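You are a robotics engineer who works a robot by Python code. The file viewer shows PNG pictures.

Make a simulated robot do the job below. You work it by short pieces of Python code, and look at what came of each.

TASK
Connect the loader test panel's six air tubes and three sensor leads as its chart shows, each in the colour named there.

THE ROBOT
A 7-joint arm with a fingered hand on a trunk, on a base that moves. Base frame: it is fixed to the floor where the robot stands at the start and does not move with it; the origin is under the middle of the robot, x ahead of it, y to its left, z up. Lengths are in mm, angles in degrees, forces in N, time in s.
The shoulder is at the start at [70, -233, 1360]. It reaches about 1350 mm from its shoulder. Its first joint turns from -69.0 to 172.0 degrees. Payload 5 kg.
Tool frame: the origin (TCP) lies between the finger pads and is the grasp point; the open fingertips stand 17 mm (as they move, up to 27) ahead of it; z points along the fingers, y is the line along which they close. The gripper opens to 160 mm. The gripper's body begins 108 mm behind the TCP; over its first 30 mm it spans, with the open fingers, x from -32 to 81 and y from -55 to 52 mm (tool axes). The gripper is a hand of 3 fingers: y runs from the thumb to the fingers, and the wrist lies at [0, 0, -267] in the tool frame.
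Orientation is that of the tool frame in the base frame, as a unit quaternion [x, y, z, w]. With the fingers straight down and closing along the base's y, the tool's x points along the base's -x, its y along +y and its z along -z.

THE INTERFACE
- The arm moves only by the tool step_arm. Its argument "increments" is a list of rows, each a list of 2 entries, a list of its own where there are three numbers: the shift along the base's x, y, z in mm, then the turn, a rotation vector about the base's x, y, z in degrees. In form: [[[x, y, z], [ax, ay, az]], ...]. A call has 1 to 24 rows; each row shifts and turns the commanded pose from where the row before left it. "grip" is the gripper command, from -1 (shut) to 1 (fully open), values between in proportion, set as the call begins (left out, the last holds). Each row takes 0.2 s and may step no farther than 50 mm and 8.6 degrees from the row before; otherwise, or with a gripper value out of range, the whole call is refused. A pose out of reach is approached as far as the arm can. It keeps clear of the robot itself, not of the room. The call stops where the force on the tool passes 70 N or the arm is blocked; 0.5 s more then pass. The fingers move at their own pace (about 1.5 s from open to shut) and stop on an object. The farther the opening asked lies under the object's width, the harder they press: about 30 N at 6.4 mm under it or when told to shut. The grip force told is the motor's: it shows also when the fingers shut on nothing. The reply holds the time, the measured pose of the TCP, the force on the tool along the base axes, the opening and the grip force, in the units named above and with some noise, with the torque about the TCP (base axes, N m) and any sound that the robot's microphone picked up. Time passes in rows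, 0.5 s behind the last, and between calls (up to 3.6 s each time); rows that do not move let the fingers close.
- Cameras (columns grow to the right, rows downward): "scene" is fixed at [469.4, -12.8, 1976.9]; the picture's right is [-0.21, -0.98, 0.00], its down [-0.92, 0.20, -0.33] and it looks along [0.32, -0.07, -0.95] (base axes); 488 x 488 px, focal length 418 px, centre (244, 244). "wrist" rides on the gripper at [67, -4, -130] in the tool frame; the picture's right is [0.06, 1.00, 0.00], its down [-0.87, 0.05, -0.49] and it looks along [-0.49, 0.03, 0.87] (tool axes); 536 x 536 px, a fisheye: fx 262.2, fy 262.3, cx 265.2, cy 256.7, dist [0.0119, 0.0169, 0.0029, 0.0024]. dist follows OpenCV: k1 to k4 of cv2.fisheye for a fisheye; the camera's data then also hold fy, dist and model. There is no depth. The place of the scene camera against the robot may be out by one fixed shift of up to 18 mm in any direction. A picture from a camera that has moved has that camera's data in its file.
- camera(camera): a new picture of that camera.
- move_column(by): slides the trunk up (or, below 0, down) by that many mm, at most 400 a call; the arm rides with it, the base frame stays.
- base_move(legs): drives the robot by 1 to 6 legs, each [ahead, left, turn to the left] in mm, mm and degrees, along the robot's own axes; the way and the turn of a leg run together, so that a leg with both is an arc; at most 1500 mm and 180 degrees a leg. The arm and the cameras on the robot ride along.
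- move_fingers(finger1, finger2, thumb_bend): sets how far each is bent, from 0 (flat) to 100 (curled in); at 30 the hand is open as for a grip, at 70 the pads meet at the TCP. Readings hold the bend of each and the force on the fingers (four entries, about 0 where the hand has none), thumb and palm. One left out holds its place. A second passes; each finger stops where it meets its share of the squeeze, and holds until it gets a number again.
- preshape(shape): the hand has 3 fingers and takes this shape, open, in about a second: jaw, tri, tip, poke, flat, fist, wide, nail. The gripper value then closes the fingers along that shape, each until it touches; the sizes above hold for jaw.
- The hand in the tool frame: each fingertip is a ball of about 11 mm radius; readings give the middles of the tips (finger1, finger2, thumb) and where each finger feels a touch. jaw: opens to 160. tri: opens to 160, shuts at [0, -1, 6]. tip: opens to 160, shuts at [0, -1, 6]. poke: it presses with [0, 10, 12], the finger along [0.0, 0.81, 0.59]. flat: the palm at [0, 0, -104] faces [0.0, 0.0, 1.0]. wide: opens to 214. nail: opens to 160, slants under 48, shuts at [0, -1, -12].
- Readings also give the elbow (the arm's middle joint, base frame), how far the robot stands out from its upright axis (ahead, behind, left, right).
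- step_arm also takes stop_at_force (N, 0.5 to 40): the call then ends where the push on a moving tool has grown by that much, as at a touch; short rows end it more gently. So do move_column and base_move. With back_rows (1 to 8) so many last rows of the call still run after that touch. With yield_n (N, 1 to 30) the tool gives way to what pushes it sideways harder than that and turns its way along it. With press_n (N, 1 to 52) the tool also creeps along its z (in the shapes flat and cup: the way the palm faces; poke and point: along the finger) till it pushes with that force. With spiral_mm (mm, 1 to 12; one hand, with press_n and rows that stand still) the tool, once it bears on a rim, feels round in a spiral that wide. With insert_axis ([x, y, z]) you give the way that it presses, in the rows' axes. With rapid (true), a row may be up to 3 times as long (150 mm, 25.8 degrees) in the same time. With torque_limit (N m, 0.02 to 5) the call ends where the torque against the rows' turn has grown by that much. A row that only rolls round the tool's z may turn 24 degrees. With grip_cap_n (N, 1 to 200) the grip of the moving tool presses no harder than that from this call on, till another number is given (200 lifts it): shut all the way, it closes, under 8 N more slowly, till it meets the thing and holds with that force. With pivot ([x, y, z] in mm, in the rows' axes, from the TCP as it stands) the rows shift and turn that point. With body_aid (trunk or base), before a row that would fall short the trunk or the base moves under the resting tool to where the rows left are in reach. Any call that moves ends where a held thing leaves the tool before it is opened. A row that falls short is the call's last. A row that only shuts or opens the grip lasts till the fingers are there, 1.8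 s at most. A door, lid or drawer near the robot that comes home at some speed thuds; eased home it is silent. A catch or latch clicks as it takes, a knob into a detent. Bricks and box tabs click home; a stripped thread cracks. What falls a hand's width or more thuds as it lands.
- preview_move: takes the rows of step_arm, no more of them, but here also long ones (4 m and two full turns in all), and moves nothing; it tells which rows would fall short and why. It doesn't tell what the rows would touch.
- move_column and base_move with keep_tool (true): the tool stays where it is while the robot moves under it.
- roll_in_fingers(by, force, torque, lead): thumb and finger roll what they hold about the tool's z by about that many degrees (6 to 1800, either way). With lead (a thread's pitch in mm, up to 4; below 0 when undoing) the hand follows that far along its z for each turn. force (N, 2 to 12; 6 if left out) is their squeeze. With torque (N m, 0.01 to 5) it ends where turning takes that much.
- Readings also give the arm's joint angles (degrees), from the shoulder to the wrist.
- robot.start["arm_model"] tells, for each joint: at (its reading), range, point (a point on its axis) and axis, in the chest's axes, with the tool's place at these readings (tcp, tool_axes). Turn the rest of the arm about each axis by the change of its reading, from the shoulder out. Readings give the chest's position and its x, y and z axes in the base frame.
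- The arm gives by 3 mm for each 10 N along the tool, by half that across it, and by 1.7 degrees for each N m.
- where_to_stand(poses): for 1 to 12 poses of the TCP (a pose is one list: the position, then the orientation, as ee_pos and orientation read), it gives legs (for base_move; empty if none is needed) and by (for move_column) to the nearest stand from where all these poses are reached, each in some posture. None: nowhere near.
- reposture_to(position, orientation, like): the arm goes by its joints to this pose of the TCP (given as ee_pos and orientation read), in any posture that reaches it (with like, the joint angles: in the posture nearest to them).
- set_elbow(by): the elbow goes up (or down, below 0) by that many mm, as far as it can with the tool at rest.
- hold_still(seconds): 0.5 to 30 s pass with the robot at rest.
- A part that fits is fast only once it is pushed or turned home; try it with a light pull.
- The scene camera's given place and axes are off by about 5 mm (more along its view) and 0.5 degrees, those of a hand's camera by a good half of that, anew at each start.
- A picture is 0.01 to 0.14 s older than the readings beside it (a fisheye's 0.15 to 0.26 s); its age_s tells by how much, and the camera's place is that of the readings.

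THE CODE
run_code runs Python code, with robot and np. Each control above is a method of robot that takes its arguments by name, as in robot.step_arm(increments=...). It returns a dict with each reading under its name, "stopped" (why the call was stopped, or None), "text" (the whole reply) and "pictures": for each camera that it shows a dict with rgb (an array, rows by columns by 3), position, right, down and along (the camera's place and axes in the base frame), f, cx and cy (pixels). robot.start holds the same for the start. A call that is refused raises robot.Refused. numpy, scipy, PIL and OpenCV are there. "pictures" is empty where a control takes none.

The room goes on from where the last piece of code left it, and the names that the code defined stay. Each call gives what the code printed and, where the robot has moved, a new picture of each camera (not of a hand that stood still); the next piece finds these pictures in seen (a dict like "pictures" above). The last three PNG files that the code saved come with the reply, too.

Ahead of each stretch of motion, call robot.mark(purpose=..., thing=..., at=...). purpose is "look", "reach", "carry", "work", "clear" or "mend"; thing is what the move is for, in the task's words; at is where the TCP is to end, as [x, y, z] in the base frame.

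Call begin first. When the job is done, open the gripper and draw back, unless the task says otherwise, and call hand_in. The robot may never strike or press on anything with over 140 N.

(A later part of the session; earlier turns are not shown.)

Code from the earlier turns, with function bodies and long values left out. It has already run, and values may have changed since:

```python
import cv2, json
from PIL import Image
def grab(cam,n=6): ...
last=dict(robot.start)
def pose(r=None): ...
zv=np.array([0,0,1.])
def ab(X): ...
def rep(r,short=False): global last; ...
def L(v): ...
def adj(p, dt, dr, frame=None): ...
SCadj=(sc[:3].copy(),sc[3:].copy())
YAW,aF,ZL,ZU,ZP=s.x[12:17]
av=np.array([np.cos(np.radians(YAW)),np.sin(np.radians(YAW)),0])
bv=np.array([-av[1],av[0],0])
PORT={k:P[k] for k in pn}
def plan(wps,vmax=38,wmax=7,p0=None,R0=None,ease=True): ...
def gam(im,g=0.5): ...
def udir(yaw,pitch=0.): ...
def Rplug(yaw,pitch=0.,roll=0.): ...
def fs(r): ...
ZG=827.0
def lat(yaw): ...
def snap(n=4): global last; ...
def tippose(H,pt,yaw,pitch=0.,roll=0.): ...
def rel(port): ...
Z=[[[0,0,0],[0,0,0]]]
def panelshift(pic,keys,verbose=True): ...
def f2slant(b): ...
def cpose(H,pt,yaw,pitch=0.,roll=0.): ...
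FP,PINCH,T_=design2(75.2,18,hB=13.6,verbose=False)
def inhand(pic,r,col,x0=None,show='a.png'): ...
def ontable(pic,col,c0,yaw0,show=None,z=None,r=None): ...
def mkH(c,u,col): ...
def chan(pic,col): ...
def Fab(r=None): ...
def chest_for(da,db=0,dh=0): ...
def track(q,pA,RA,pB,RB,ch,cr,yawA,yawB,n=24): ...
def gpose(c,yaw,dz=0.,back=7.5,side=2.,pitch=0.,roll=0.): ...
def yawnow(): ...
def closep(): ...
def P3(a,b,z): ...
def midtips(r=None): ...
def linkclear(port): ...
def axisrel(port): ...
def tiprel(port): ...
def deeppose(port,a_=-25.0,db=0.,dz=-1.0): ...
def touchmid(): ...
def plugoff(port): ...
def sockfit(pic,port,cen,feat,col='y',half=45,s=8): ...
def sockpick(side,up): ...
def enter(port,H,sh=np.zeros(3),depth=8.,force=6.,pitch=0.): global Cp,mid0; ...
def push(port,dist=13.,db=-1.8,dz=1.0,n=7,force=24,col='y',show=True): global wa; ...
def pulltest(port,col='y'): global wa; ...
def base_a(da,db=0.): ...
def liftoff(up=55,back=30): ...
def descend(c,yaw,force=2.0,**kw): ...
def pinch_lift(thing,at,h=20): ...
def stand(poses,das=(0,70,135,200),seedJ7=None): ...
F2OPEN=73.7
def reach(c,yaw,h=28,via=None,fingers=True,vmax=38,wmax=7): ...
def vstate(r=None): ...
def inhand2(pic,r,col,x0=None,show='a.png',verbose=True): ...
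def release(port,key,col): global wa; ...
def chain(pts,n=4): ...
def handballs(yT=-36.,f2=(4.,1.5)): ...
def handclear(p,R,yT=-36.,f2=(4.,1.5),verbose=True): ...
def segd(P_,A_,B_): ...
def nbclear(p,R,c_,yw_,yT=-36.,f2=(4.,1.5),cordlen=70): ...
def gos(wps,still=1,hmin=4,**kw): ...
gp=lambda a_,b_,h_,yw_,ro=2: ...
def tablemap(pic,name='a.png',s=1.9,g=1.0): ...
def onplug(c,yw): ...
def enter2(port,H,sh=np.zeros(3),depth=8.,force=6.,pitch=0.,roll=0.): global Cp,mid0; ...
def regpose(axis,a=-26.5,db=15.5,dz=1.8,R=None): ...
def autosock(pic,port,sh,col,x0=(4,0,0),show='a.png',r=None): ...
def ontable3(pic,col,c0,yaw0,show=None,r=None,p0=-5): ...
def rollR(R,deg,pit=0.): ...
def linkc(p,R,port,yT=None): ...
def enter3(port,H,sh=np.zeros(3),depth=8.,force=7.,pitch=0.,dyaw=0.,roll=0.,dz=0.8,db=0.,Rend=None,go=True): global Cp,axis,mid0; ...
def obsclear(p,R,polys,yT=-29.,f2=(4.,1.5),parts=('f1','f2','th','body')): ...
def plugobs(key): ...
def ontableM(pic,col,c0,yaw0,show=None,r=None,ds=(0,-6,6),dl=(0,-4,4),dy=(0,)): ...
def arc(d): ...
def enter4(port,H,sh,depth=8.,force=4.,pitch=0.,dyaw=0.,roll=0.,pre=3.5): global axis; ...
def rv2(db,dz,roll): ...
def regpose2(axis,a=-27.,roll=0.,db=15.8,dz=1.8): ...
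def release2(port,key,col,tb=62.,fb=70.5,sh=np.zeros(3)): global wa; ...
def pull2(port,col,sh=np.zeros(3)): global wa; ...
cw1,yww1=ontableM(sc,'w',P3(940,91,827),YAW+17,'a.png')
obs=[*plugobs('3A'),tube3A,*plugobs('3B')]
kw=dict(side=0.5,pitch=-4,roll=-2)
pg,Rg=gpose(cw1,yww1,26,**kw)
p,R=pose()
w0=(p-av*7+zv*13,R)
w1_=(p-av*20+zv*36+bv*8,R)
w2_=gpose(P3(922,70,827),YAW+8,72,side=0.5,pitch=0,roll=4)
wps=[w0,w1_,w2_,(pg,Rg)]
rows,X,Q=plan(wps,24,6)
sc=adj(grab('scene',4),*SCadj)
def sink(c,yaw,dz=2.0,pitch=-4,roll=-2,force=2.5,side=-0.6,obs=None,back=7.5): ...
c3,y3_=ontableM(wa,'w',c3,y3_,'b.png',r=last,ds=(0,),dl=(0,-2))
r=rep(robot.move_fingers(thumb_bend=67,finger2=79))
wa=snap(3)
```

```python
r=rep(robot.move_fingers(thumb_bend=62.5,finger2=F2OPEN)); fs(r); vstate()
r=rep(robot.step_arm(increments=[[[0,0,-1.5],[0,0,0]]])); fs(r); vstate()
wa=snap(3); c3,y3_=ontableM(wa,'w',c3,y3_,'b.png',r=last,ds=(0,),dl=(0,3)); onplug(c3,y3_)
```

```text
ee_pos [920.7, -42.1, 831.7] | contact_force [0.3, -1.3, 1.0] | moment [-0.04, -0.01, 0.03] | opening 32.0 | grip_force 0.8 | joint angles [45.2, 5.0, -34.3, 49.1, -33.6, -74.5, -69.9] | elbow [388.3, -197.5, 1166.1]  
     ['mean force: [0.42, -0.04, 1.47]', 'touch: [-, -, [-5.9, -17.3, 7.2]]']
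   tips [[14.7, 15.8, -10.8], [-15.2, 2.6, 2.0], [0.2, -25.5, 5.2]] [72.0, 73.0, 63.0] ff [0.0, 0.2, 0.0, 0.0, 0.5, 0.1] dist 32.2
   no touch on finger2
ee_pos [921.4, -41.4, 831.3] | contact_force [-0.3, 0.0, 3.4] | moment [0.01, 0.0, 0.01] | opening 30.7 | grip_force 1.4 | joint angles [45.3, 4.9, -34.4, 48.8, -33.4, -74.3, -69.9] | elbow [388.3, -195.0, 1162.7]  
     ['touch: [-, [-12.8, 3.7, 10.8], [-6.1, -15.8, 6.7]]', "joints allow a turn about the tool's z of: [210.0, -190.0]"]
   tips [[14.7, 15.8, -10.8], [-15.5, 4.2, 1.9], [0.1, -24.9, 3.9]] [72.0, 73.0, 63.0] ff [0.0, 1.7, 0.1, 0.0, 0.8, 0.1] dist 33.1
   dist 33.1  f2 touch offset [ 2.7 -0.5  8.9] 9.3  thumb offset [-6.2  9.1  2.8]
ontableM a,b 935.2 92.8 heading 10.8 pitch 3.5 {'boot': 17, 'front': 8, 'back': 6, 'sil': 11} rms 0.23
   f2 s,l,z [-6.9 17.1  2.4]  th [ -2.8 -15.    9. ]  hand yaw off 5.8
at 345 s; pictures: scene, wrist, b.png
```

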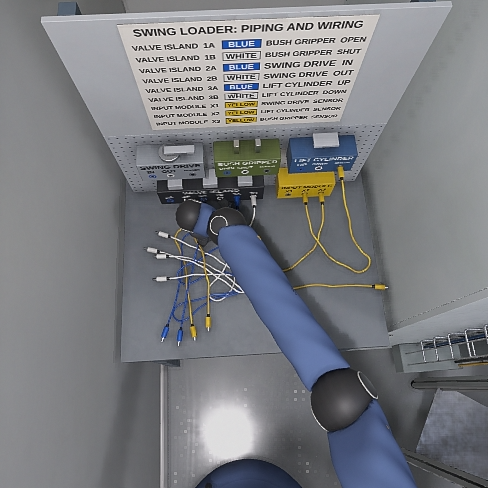

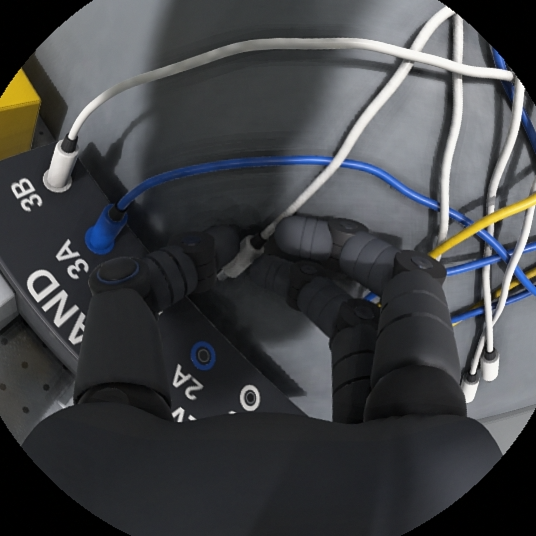

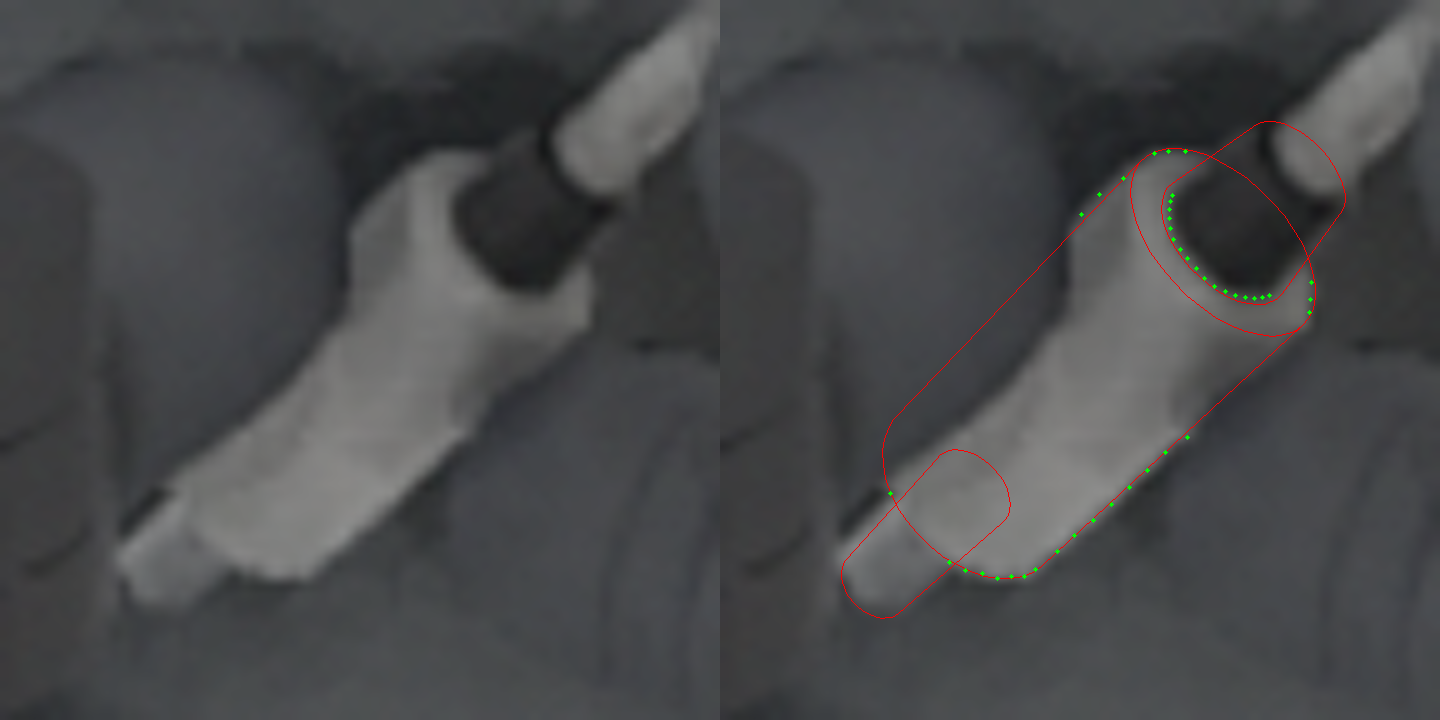

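```python
r=rep(robot.move_fingers(thumb_bend=63.5,finger2=79)); fs(r); vstate()
wa=snap(3); c,u,x=inhand2(wa,last,'w')
def depth(c,u):
    f2,th=np.array(last['fingertips'][1]),np.array(last['fingertips'][2]); m=(f2+th)/2; q=c+u*((m-c)@u); n=np.cross(u,f2-th); n/=np.linalg.norm(n); n*=np.sign(n[2])
    e=(f2-th)-u*((f2-th)@u); e/=np.linalg.norm(e)
    print('   plug below line of balls %.1f; thumb->plug dz_tool %.1f'%((q-m)@n,(c+u*((th-c)@u)-th)[2]))
depth(c,u)
```

```text
ee_pos [920.9, -41.6, 830.2] | contact_force [0.8, -0.2, -0.1] | moment [-0.01, -0.02, 0.01] | opening 30.0 | grip_force 8.1 | joint angles [45.3, 4.9, -34.5, 48.8, -33.4, -74.2, -69.9] | elbow [388.3, -195.0, 1162.7]  
     ['mean force: [-0.34, -0.04, 0.42]', 'touch: [-, [-9.0, -4.1, 8.9], [-4.9, -15.9, 7.0]]']
   tips [[14.7, 15.8, -10.8], [-14.9, 1.0, -1.4], [-0.5, -24.3, 4.3]] [72.0, 74.0, 63.0] ff [0.0, 8.0, 0.0, 0.0, 7.9, 0.1] dist 29.7
   dist 29.7  f2 touch offset [ 5.9 -5.1 10.3] 12.9  thumb offset [-4.4  8.4  2.7]
inhand c [-11.81 -14.16  10.5 ] phi,tilt [33.18 12.65] sd [0.58 0.14 0.96 0.51 0.76] dT 15.6 d2 17.7 dM 1.4 s_T -19.0 s_2 -22.0 tip [-34.51 -29.    16.59] {'boot': 14, 'front': 8, 'back': 5, 'sil': 12} rms 0.35
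   plug below line of balls 7.7; thumb->plug dz_tool 5.1
at 346 s; pictures: scene, wrist, a.png
```

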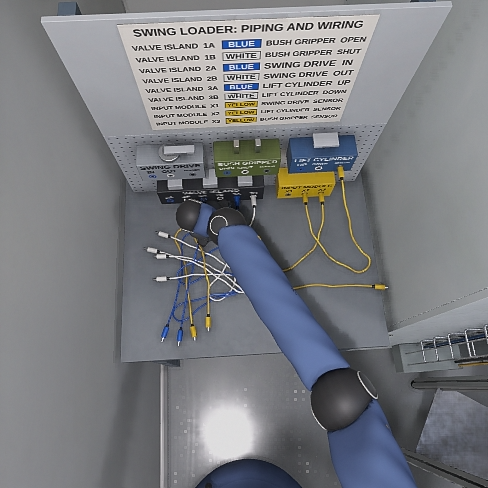

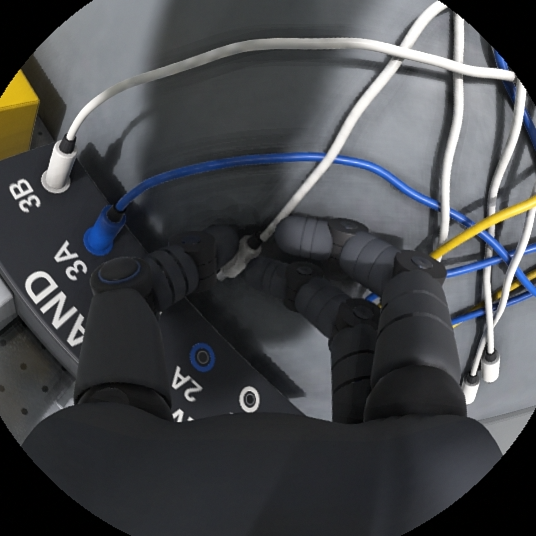

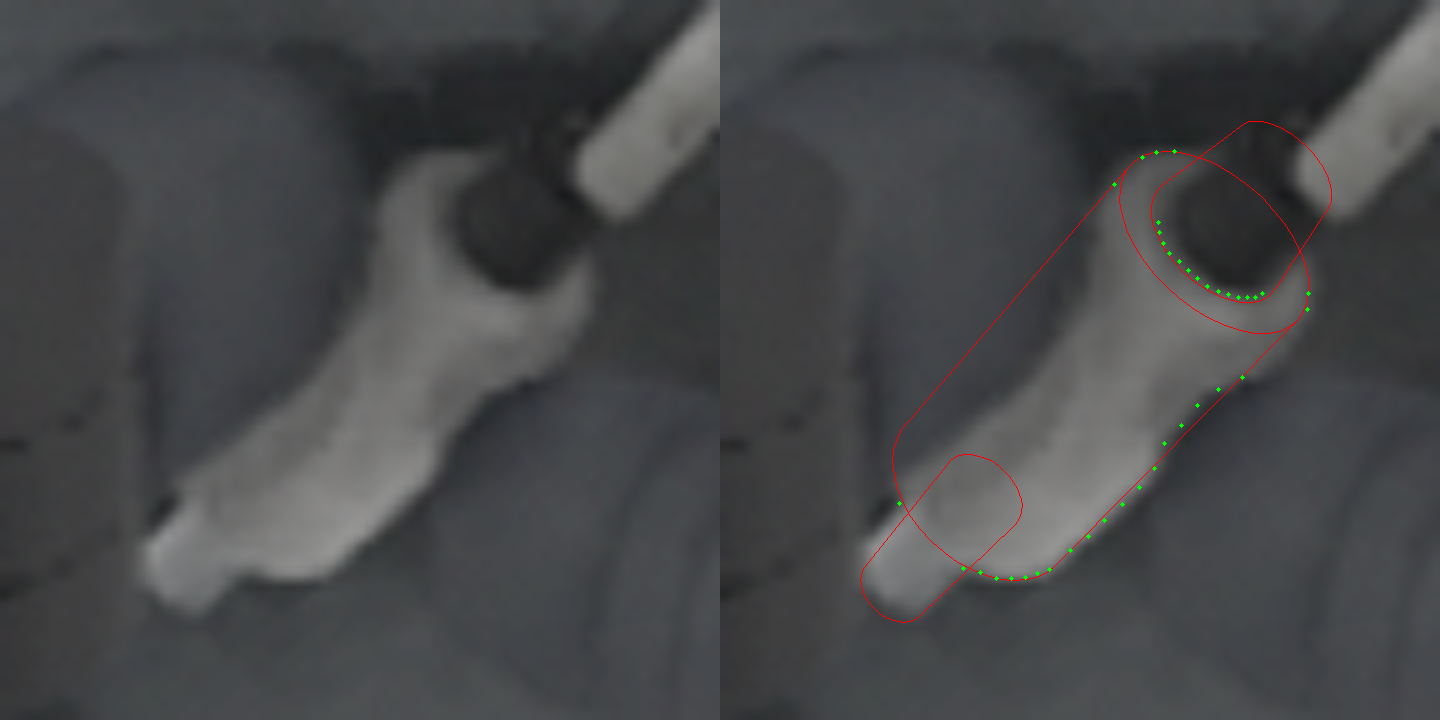

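```python
r=rep(robot.move_fingers(thumb_bend=60.5,finger2=75.5)); fs(r)
wa=snap(3); c3,y3_=ontableM(wa,'w',c3-lat(y3_)*2,y3_+3,'b.png',r=last,ds=(0,),dl=(0,-3,3)); onplug(c3,y3_)
def gpose2(c,yaw,zf2,lf2=16.6,sf2=-8.3,pitch=-8,roll=-2,f2=None):
    """finger 2's ball centre placed relative to the lying plug"""
    R=Rplug(yaw+1,pitch,roll)@FP.T; f2=np.array(last['fingertips'][1] if f2 is None else f2,float)
    return np.r_[c[:2],ZG]+udir(yaw)*sf2+lat(yaw)*lf2+zv*zf2-R@f2,R
f2n=np.array(last['fingertips'][1]); print(f2n)
for pit,rl in [(-8,-2),(-8,-4),(-10,-4),(-6,-2)]:
  for zf in [5.5,4.5,3.5]:
    pg,Rg=gpose2(c3,y3_,zf,pitch=pit,roll=rl); ct=Rg.T@(np.r_[c3[:2],ZG]-udir(y3_)*7.5-pg)
    print(pit,rl,zf,'plug in tool',ct.round(1),{k:v[2] for k,v in nbclear(pg,Rg,c3,y3_,-29.,tuple(f2n[1:])).items()},'closed thumb nail %.1f'%((pg+Rg@np.array([7,-32,18.5]))[2]-820),'box',handclear(pg,Rg,-31.,tuple(f2n[1:]),False),(pg-pose()[0]).round(1))
```

```text
ee_pos [920.9, -41.5, 830.3] | contact_force [-0.1, 0.4, 0.2] | moment [-0.02, 0.04, 0.0] | opening 37.8 | grip_force 0.0 | joint angles [45.3, 4.9, -34.5, 48.8, -33.4, -74.2, -69.9] | elbow [388.3, -195.0, 1162.7]  
     ['mean force: [0.13, 0.01, 0.04]']
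   tips [[14.7, 15.8, -10.8], [-15.2, -0.7, -1.8], [0.8, -32.9, 4.3]] [72.0, 75.0, 59.0] ff [0.0, 0.0, 0.0, 0.1, 0.0, 0.0] dist 36.5
ontableM a,b 937.4 88.6 heading 12.9 pitch -2.8 {'boot': 17, 'front': 11, 'back': 6, 'sil': 19} rms 0.31
   f2 s,l,z [-6.4 18.5  6.9]  th [ -1.1 -17.4  10.6]  hand yaw off 3.7
[-15.2  -0.7  -1.8]
-8 -2 5.5 plug in tool [ -7.1 -13.    7.6] {'f1': 3.5, 'f2': 2.5, 'th': 3.1} closed thumb nail 1.9 box 11.6 [-2.6 -1.3 -0.5]
-8 -2 4.5 plug in tool [ -7.1 -13.3   6.6] {'f1': 2.5, 'f2': 1.5, 'th': 2.1} closed thumb nail 0.9 box 11.6 [-2.6 -1.3 -1.5]
-8 -2 3.5 plug in tool [ -7.1 -13.6   5.7] {'f1': 1.5, 'f2': 0.5, 'th': 1.1} closed thumb nail -0.1 box 11.6 [-2.6 -1.3 -2.5]
-8 -4 5.5 plug in tool [ -7.1 -12.7   8.1] {'f1': 2.7, 'f2': 2.5, 'th': 4.2} closed thumb nail 3.3 box 11.9 [-2.5 -1.4 -0.3]
-8 -4 4.5 plug in tool [ -7.1 -13.    7.1] {'f1': 1.7, 'f2': 1.5, 'th': 3.2} closed thumb nail 2.3 box 11.9 [-2.5 -1.4 -1.3]
-8 -4 3.5 plug in tool [ -7.1 -13.3   6.2] {'f1': 0.7, 'f2': 0.5, 'th': 2.2} closed thumb nail 1.3 box 11.9 [-2.5 -1.4 -2.3]
-10 -4 5.5 plug in tool [ -7.3 -12.8   8.1] {'f1': 4.4, 'f2': 2.5, 'th': 4.1} closed thumb nail 3.4 box 9.8 [-2.6 -1.4  0.2]
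-10 -4 4.5 plug in tool [ -7.2 -13.1   7.1] {'f1': 3.4, 'f2': 1.5, 'th': 3.1} closed thumb nail 2.4 box 9.8 [-2.6 -1.4 -0.8]
-10 -4 3.5 plug in tool [ -7.2 -13.4   6.2] {'f1': 2.4, 'f2': 0.5, 'th': 2.1} closed thumb nail 1.4 box 9.8 [-2.6 -1.4 -1.8]
-6 -2 5.5 plug in tool [ -6.9 -12.9   7.6] {'f1': 1.8, 'f2': 2.5, 'th': 3.1} closed thumb nail 1.9 box 13.7 [-2.5 -1.3 -1. ]
-6 -2 4.5 plug in tool [ -7.  -13.3   6.6] {'f1': 0.8, 'f2': 1.5, 'th': 2.1} closed thumb nail 0.9 box 13.7 [-2.5 -1.3 -2. ]
-6 -2 3.5 plug in tool [ -7.  -13.6   5.7] {'f1': -0.2, 'f2': 0.5, 'th': 1.1} closed thumb nail -0.1 box 13.7 [-2.5 -1.3 -3. ]
at 348 s; pictures: scene, wrist, b.png
```

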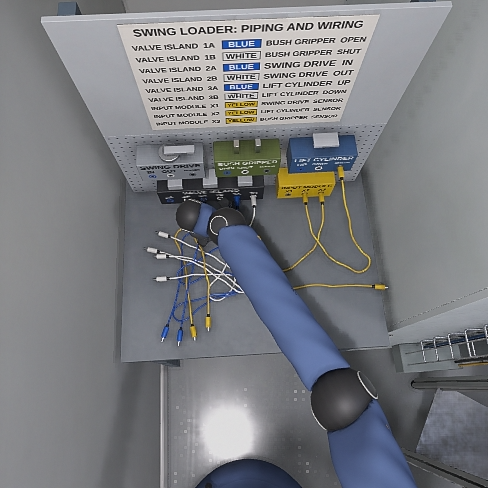

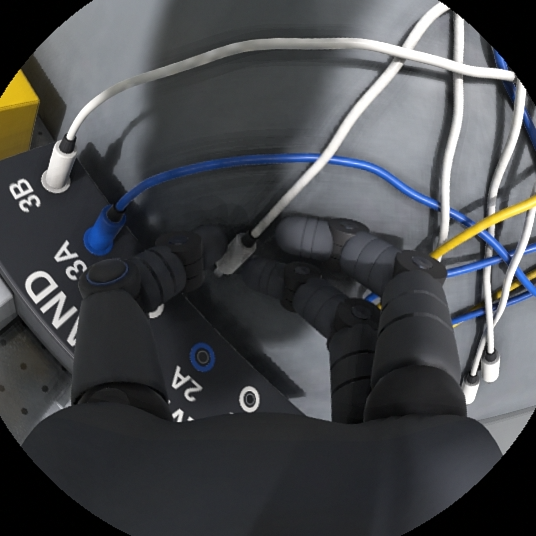

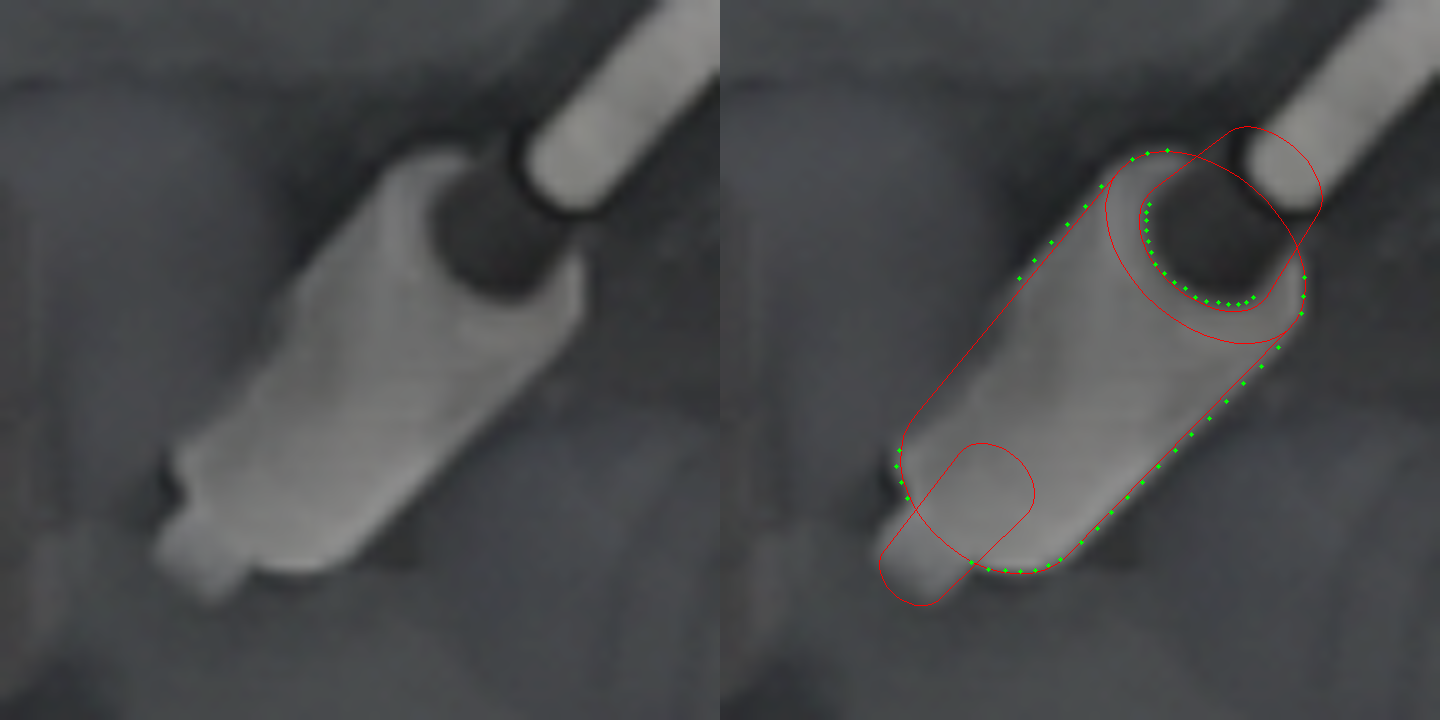

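```python
pg,Rg=gpose2(c3,y3_,3.2,lf2=17.0,pitch=-8,roll=-2)
rows,X,Q=plan([(pg,Rg)],vmax=1.6,wmax=2,ease=False)
r=rep(robot.step_arm(increments=rows+Z,stop_at_force=2.5)); fs(r); print('err',pose()[0]-pg)
r=rep(robot.move_fingers(thumb_bend=64.5)); fs(r); vstate()
wa=snap(3); c,u,x=inhand2(wa,last,'w'); depth(c,u)
```

```text
ee_pos [918.0, -42.4, 827.8] | contact_force [-0.4, -0.1, 1.1] | moment [0.0, -0.04, 0.04] | opening 37.9 | grip_force 0.1 | joint angles [47.0, 2.6, -31.3, 43.7, -33.8, -76.8, -69.5] | elbow [401.4, -176.9, 1180.5]  
     ['touch: [-, [-14.4, 1.0, 8.3], -]', "joints allow a turn about the tool's z of: [290.0, -190.0]"]
   tips [[14.7, 15.8, -10.8], [-15.2, -0.7, -1.8], [-0.1, -31.7, 5.0]] [72.0, 75.0, 60.0] ff [0.0, 0.5, 0.0, 0.1, 0.1, 0.0] dist 35.1
err [-0.26 -0.05  0.01]
ee_pos [917.6, -42.1, 830.6] | contact_force [-0.9, 0.6, 3.8] | moment [0.04, -0.07, 0.01] | opening 30.2 | grip_force 12.9 | joint angles [46.9, 2.7, -31.3, 44.0, -33.9, -76.9, -69.5] | elbow [401.7, -175.7, 1177.2]  
     ['mean force: [0.43, -0.76, 4.41]', 'touch: [-, [-11.9, -1.8, 4.4], [-5.3, -16.3, 4.7]]']
   tips [[14.7, 15.8, -10.8], [-15.1, 0.8, 0.0], [0.2, -24.3, 3.5]] [72.0, 74.0, 63.0] ff [0.0, 15.0, 0.0, 0.0, 10.6, 0.1] dist 29.6
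   dist 29.6  f2 touch offset [ 3.2 -2.6  4.4] 6.0  thumb offset [-5.5  8.   1.2]
inhand c [-13.1  -12.91   7.05] phi,tilt [33.15 12.35] sd [1.17 0.2  1.84 0.49 1.17] dT 17.0 d2 13.8 dM 1.4 s_T -19.4 s_2 -21.0 tip [-35.84 -27.76  12.99] {'boot': 15, 'front': 10, 'back': 3, 'sil': 5} rms 0.25
   plug below line of balls 4.2; thumb->plug dz_tool 2.4
at 350 s; pictures: scene, wrist, a.png
```

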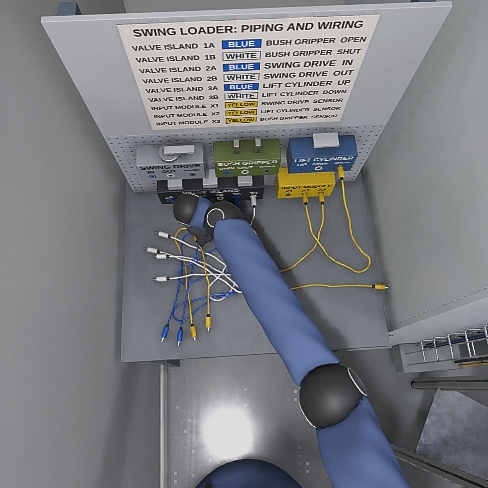

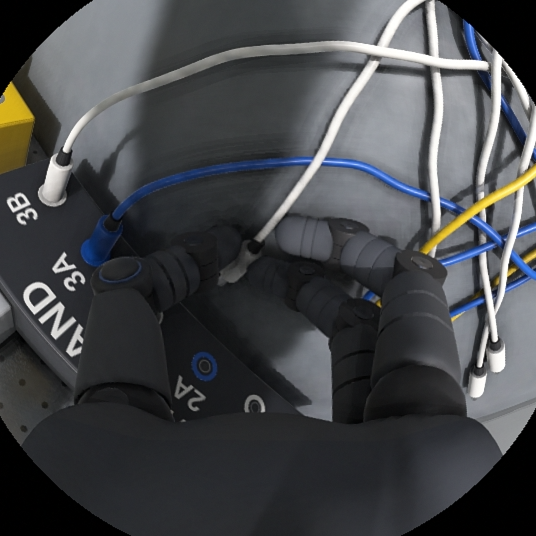

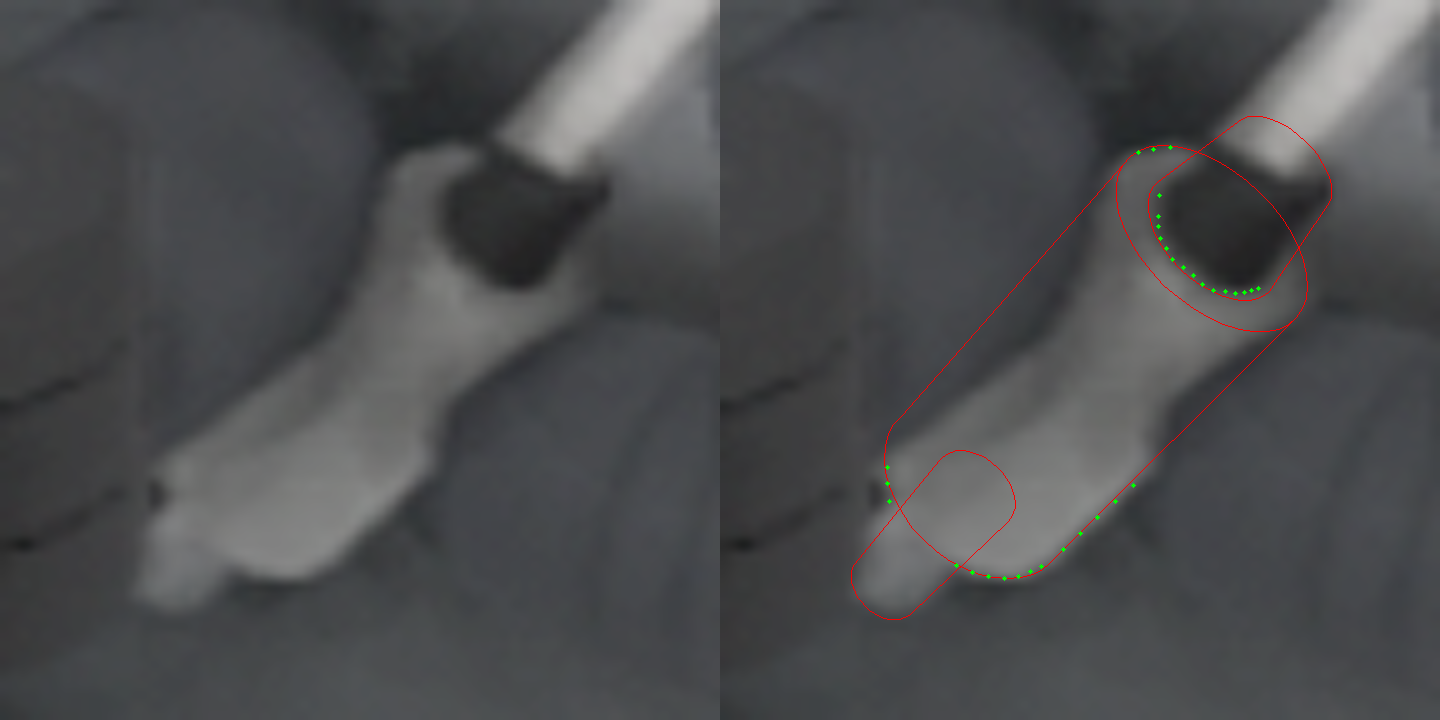

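```python
r=rep(robot.move_fingers(thumb_bend=65.5,finger2=80)); fs(r); vstate()
wa=snap(3); c,u,x=inhand2(wa,last,'w',x0=x); depth(c,u)
```

```text
ee_pos [917.1, -42.1, 828.5] | contact_force [0.6, -0.2, 2.1] | moment [0.01, 0.01, 0.0] | opening 30.8 | grip_force 8.0 | joint angles [47.0, 2.7, -31.7, 43.8, -33.7, -76.9, -69.5] | elbow [401.7, -175.3, 1181.7]  
     ['mean force: [0.22, -0.42, 6.19]', 'touch: [[15.7, 44.3, -6.8], [-11.0, -6.1, -1.3], [-3.8, -18.2, 2.8]]']
   tips [[14.7, 15.8, -10.8], [-15.0, 0.8, -3.9], [0.4, -24.2, 2.7]] [72.0, 76.0, 61.0] ff [0.8, 7.6, 0.0, 0.2, 8.0, 0.1] dist 30.1
   dist 30.1  f2 touch offset [ 4.  -6.9  2.6] 8.4  thumb offset [-4.2  6.   0.1]
inhand c [-13.19 -13.51   5.14] phi,tilt [29.2  11.76] sd [0.71 0.13 1.09 0.39 0.77] dT 16.0 d2 15.5 dM 3.5 s_T -20.8 s_2 -20.9 tip [-36.95 -26.79  10.81] {'boot': 17, 'front': 13, 'back': 6, 'sil': 6} rms 0.23
   plug below line of balls 4.6; thumb->plug dz_tool 1.0
at 351 s; pictures: scene, wrist, a.png
```

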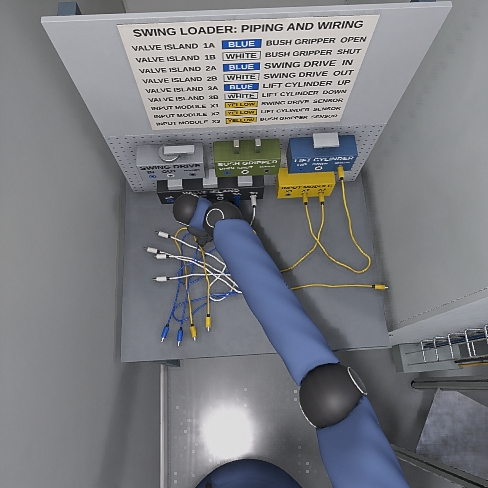

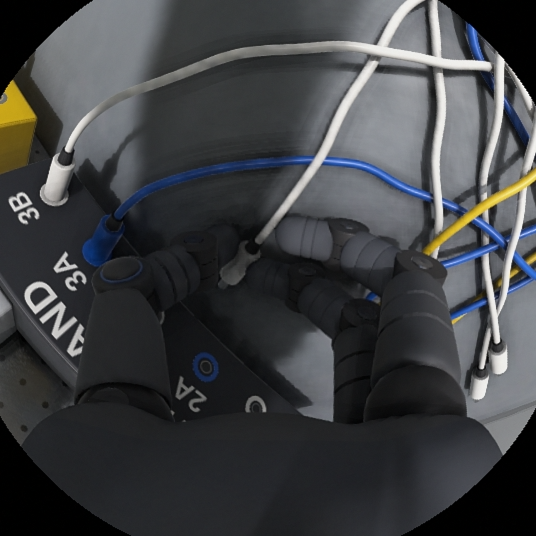

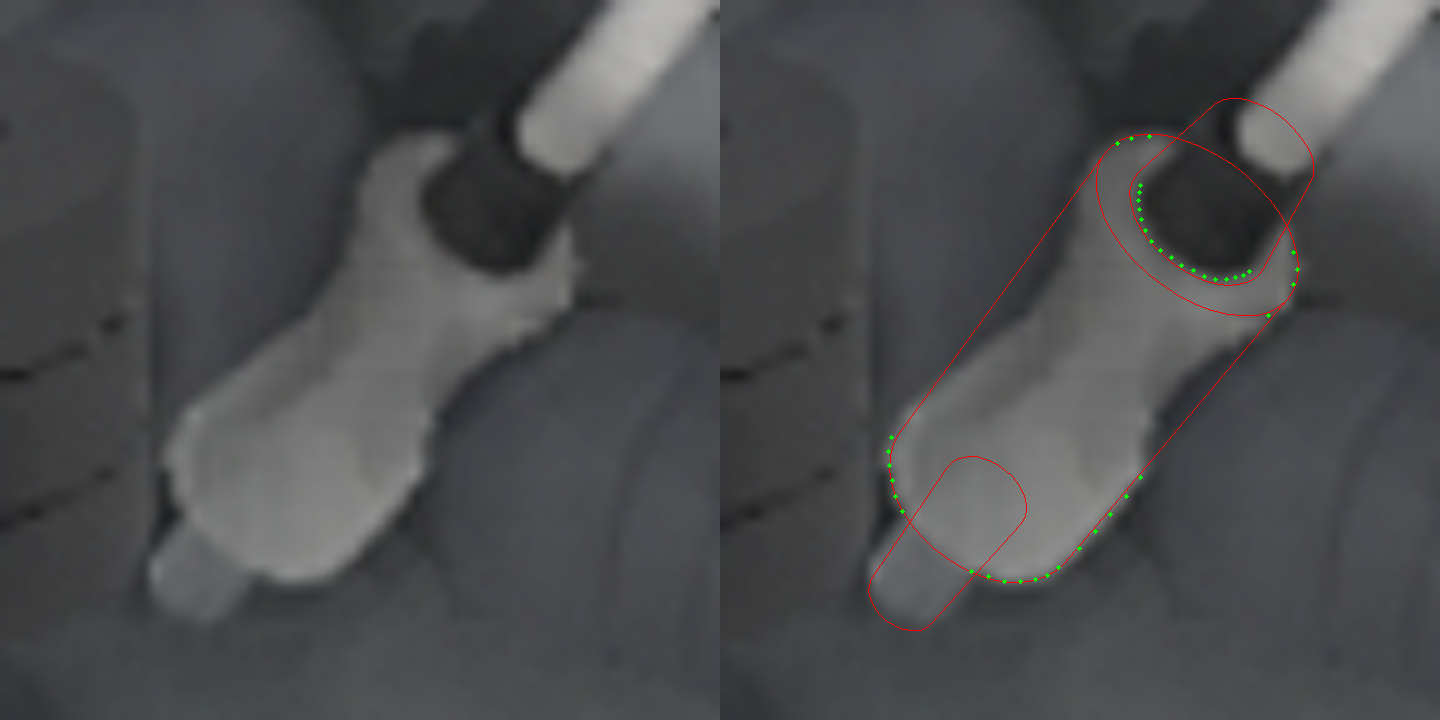

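```python
H=mkH(c,u,'w'); key='Ldown'; port=PORT[key]
robot.mark(purpose='carry',thing='white air tube end to LIFT DOWN',at=L(tippose(H,port-av*8,YAW,3,0)[0]))
r=rep(robot.step_arm(increments=[[L(zv*5-av*1),[0,0,0]],[L(zv*7-av*4),[0,0,0]],[L(zv*5-av*5),[0,0,0]]])); fs(r); vstate()
r=rep(robot.move_fingers(thumb_bend=65.5,finger2=80)); fs(r); vstate()
wa=snap(3); c,u,x=inhand2(wa,last,'w',x0=x); depth(c,u)
```

```text
ee_pos [907.4, -41.2, 845.8] | contact_force [0.4, 0.6, -0.8] | moment [0.0, 0.05, 0.02] | opening 26.9 | grip_force 11.2 | joint angles [44.7, 2.9, -28.6, 49.3, -34.2, -81.0, -70.5] | elbow [387.4, -181.6, 1164.0]  
     ['touch: [-, [-9.6, 0.2, 3.9], [-4.8, -11.4, 4.6]]', "joints allow a turn about the tool's z of: [250.0, -200.0]"]
   tips [[14.8, 16.9, -8.8], [-14.8, 6.5, -3.7], [-0.2, -20.4, 4.6]] [71.0, 74.0, 66.0] ff [0.1, 11.7, 0.0, 0.1, 10.5, 0.0] dist 31.7
   dist 31.7  f2 touch offset [ 5.2 -6.3  7.6] 11.2  thumb offset [-4.6  9.   0. ]
ee_pos [907.8, -41.0, 846.0] | contact_force [0.2, 0.2, -0.6] | moment [0.01, -0.03, 0.0] | opening 32.4 | grip_force 11.0 | joint angles [44.7, 2.9, -28.6, 49.2, -34.2, -81.1, -70.5] | elbow [387.4, -181.6, 1164.0]  
     ['mean force: [0.03, -0.08, -0.36]', 'touch: [-, [-9.6, -4.8, 4.3], [-3.9, -16.6, 5.6]]']
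   tips [[14.8, 16.9, -8.8], [-14.4, -0.3, -2.4], [0.1, -24.5, 5.5]] [71.0, 75.0, 65.0] ff [0.0, 12.8, 0.0, 0.0, 9.2, 0.0] dist 29.3
   dist 29.3  f2 touch offset [ 4.8 -4.5  6.7] 9.4  thumb offset [-4.   7.9  0.1]
inhand c [-13.91 -12.47   5.73] phi,tilt [28.67 12.  ] sd [1.04 0.19 1.62 0.38 1.06] dT 17.3 d2 12.9 dM 2.0 s_T -20.2 s_2 -20.8 tip [-37.76 -25.51  11.51] {'boot': 17, 'front': 13, 'back': 3, 'sil': 8} rms 0.30
   plug below line of balls 3.6; thumb->plug dz_tool -1.1
at 354 s; pictures: scene, wrist, a.png
```

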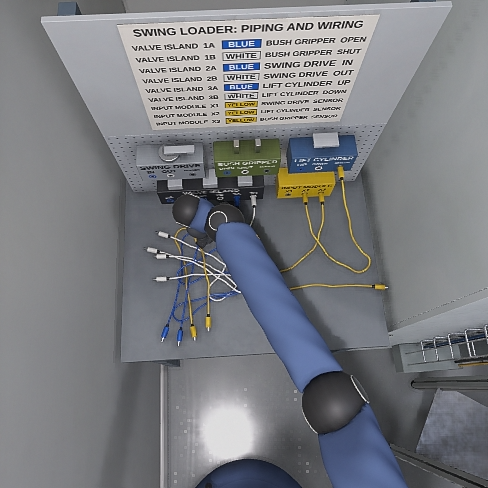

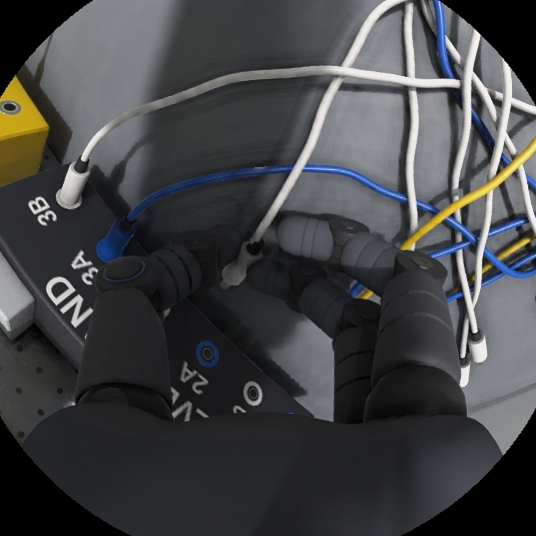

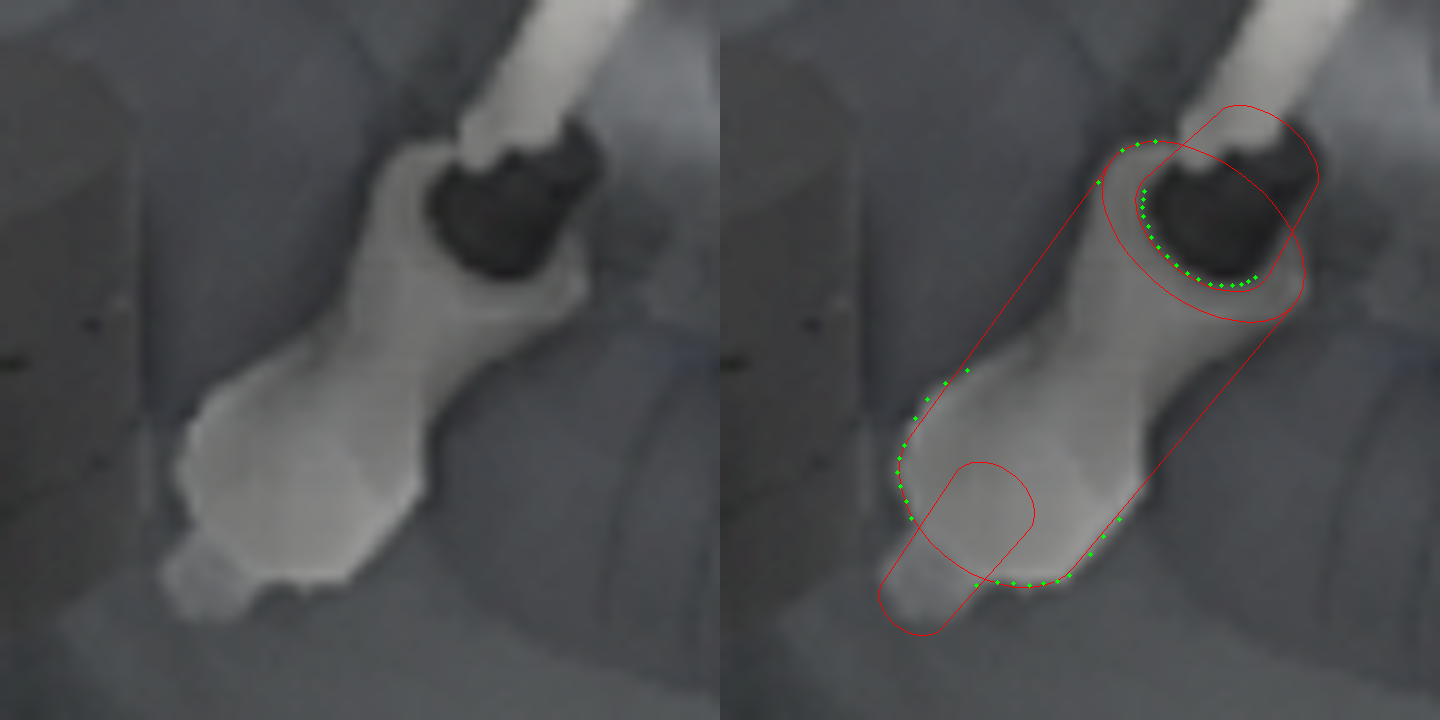

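```python
ims=[]
for i in range(4):
    rr=robot.camera(camera='wrist'); print({k:rr.get(k) for k in ('clock','fingertips','finger forces')}, rr['text'][:100].replace('\n',' | '))
    ims.append(cv2.resize(gam(rr['pictures']['wrist']['rgb'],0.6)[225:297,205:277],None,fx=5,fy=5,interpolation=cv2.INTER_CUBIC))
Image.fromarray(np.hstack(ims)).save('a.png')
```

```text
{'clock': None, 'fingertips': None, 'finger forces': None} taken
{'clock': None, 'fingertips': None, 'finger forces': None} taken
{'clock': None, 'fingertips': None, 'finger forces': None} taken
{'clock': None, 'fingertips': None, 'finger forces': None} taken
at 354 s; pictures: a.png
```

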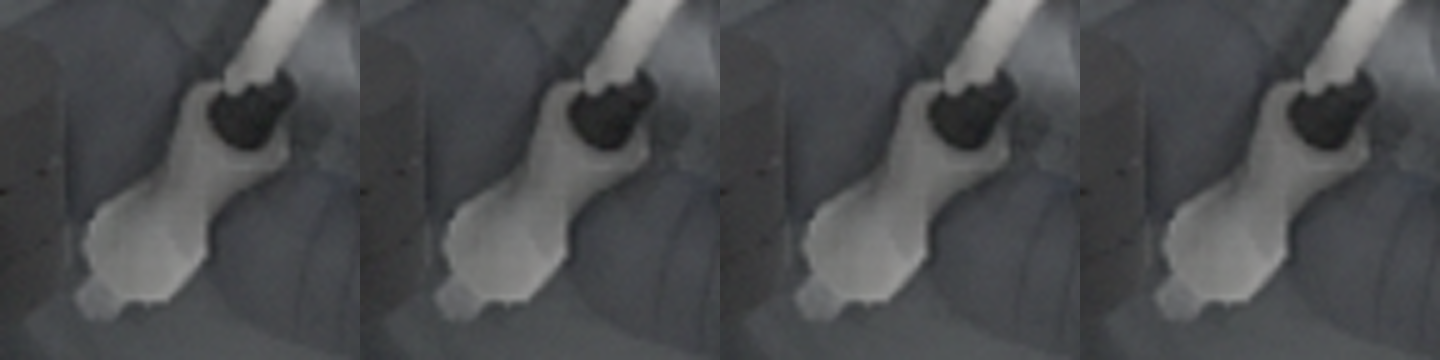

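```python
r=rep(robot.move_fingers(thumb_bend=68)); fs(r); vstate()
wa=snap(3); c,u,x=inhand2(wa,last,'w',x0=x+[0,4,0,0,0]); depth(c,u)
```

```text
ee_pos [907.8, -41.0, 845.9] | contact_force [0.0, 0.6, 0.2] | moment [0.0, -0.02, 0.0] | opening 26.3 | grip_force 19.9 | joint angles [44.7, 2.9, -28.6, 49.2, -34.2, -81.1, -70.5] | elbow [387.4, -181.6, 1164.0]  
     ['mean force: [0.16, -0.19, -0.21]', 'touch: [-, [-10.4, 0.4, 2.2], [-3.9, -10.9, 4.7]]']
   tips [[14.8, 16.9, -8.8], [-14.9, 6.1, -1.8], [-1.0, -18.0, 6.9]] [71.0, 73.0, 68.0] ff [0.0, 21.2, 0.0, 0.0, 19.5, 0.0] dist 29.1
   dist 29.1  f2 touch offset [ 4.5 -5.7  4. ] 8.3  thumb offset [-2.9  7.1 -2.2]
inhand c [-13.66  -8.32   7.09] phi,tilt [28.69 12.79] sd [0.83 0.11 1.28 0.38 0.85] dT 14.6 d2 15.2 dM 2.0 s_T -20.1 s_2 -21.5 tip [-37.44 -21.33  13.25] {'boot': 17, 'front': 14, 'back': 3, 'sil': 6} rms 0.31
   plug below line of balls 3.1; thumb->plug dz_tool -1.2
at 355 s; pictures: scene, wrist, a.png
```

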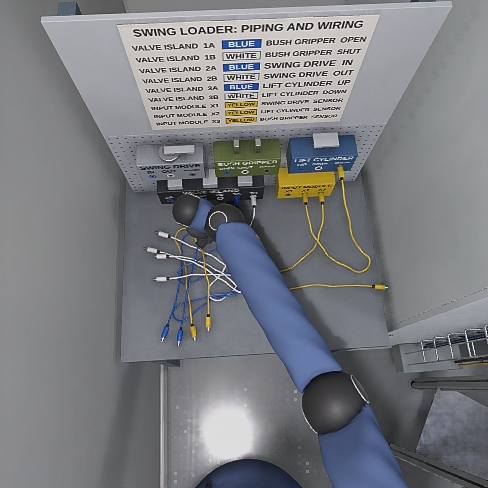

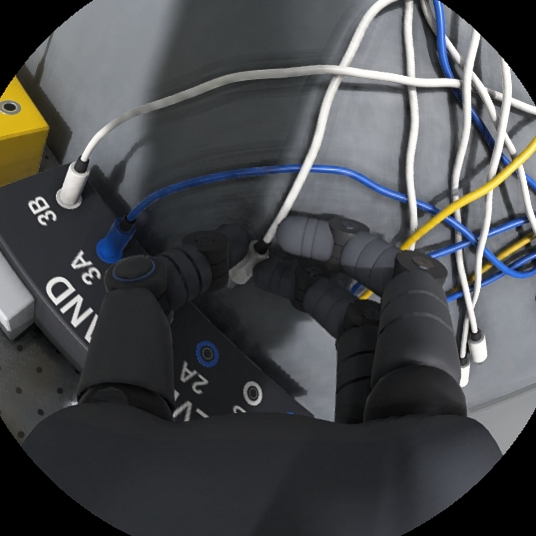

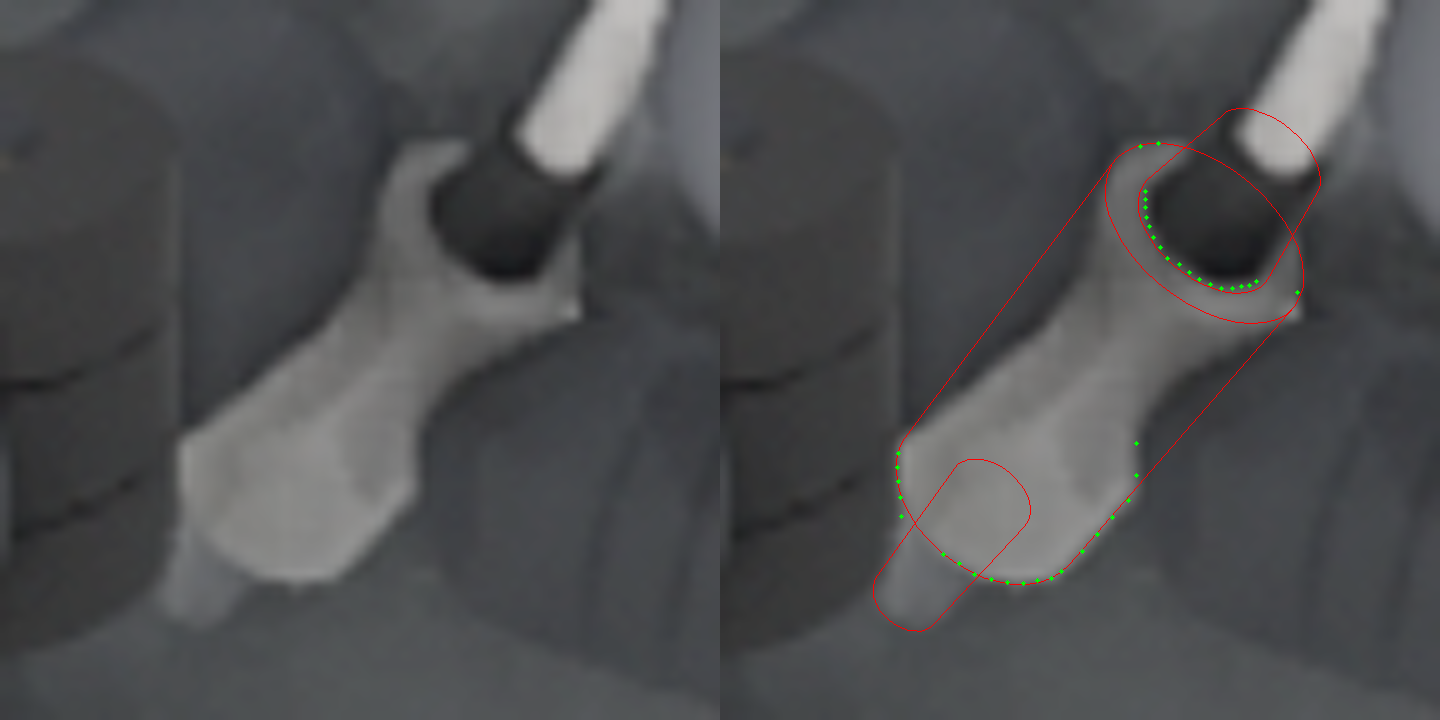

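```python
H=mkH(c,u,'w'); print(ab(PORT['LS']))
obs=[*plugobs('3A'),*plugobs('3B'),*plugobs('LS'),*plugobs('X2')]
wps=[cpose(H,P3(895,70,895),YAW+5,0,0),cpose(H,P3(885,-50,965),YAW-12,6,0),cpose(H,P3(905,-160,1015),YAW-6,6,0),tippose(H,port-av*11,YAW,3,0)]
rows,X,Q=plan(wps,32,6); print(np.min([obsclear(x_,q.as_matrix(),obs,-18.,(6.,-1.8)) for x_,q in zip(X,Q)],0))
r=gos(wps,still=2,vmax=32,wmax=6); fs(r); Fab(r); vstate()
wa=snap(4); c,u,x=inhand2(wa,last,'w',x0=x); H=mkH(c,u,'w'); depth(c,u)
sh=panelshift(wa,['Ldown','Lup','GS','X1']); rel(port+sh)
sc=adj(grab('scene',4),*SCadj); tablemap(sc,'c.png')
```

```text
(np.float64(974.2564159422554), np.float64(-240.58814823245757))
[ 27.   26.   66.8  68.   27.8  26.6 127.  126.1]
sim end q [ 38.  10.   3.  74. -42. -99. -78.] min margin 14 min clear 63 rows 14
   hand clear start 28 min 27 end 27
ee_pos [883.2, -315.1, 1024.6] | contact_force [0.3, 0.5, -0.7] | moment [0.01, -0.06, -0.03] | opening 26.6 | grip_force 20.5 | joint angles [38.1, 9.5, 2.3, 74.6, -42.1, -100.3, -76.7] | elbow [338.1, -264.5, 1129.3]  
     ['mean force: [0.01, 0.45, -1.17]', 'touch: [-, [-11.0, 0.3, 2.2], [-4.3, -11.1, 4.4]]', "joints allow a turn about the tool's z of: [350.0, -130.0]"]
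   tips [[15.0, 18.7, -9.0], [-14.9, 6.1, -1.8], [0.7, -17.8, 6.2]] [71.0, 73.0, 68.0] ff [0.1, 21.5, 0.0, 0.1, 19.8, 0.0] dist 29.6
   F mean a,b,z [-0.1  0.4 -1.2] now [ 0.2  0.5 -0.7]
   dist 29.6  f2 touch offset [ 3.9 -5.8  4. ] 8.1  thumb offset [-5.   6.7 -1.8]
inhand c [-13.13  -8.1    6.19] phi,tilt [28.94 12.59] sd [0.98 0.14 1.51 0.48 0.98] dT 15.3 d2 14.8 dM 1.5 s_T -21.0 s_2 -20.7 tip [-36.88 -21.23  12.25] {'boot': 17, 'front': 13, 'back': 0, 'sil': 2} rms 0.37
   plug below line of balls 2.7; thumb->plug dz_tool -1.6
no ports
   tip rel. port: along -9.6 left 1.2 up -0.2 | yaw -0.7 pitch 3.1
at 358 s; pictures: scene, wrist, a.png, c.png
```

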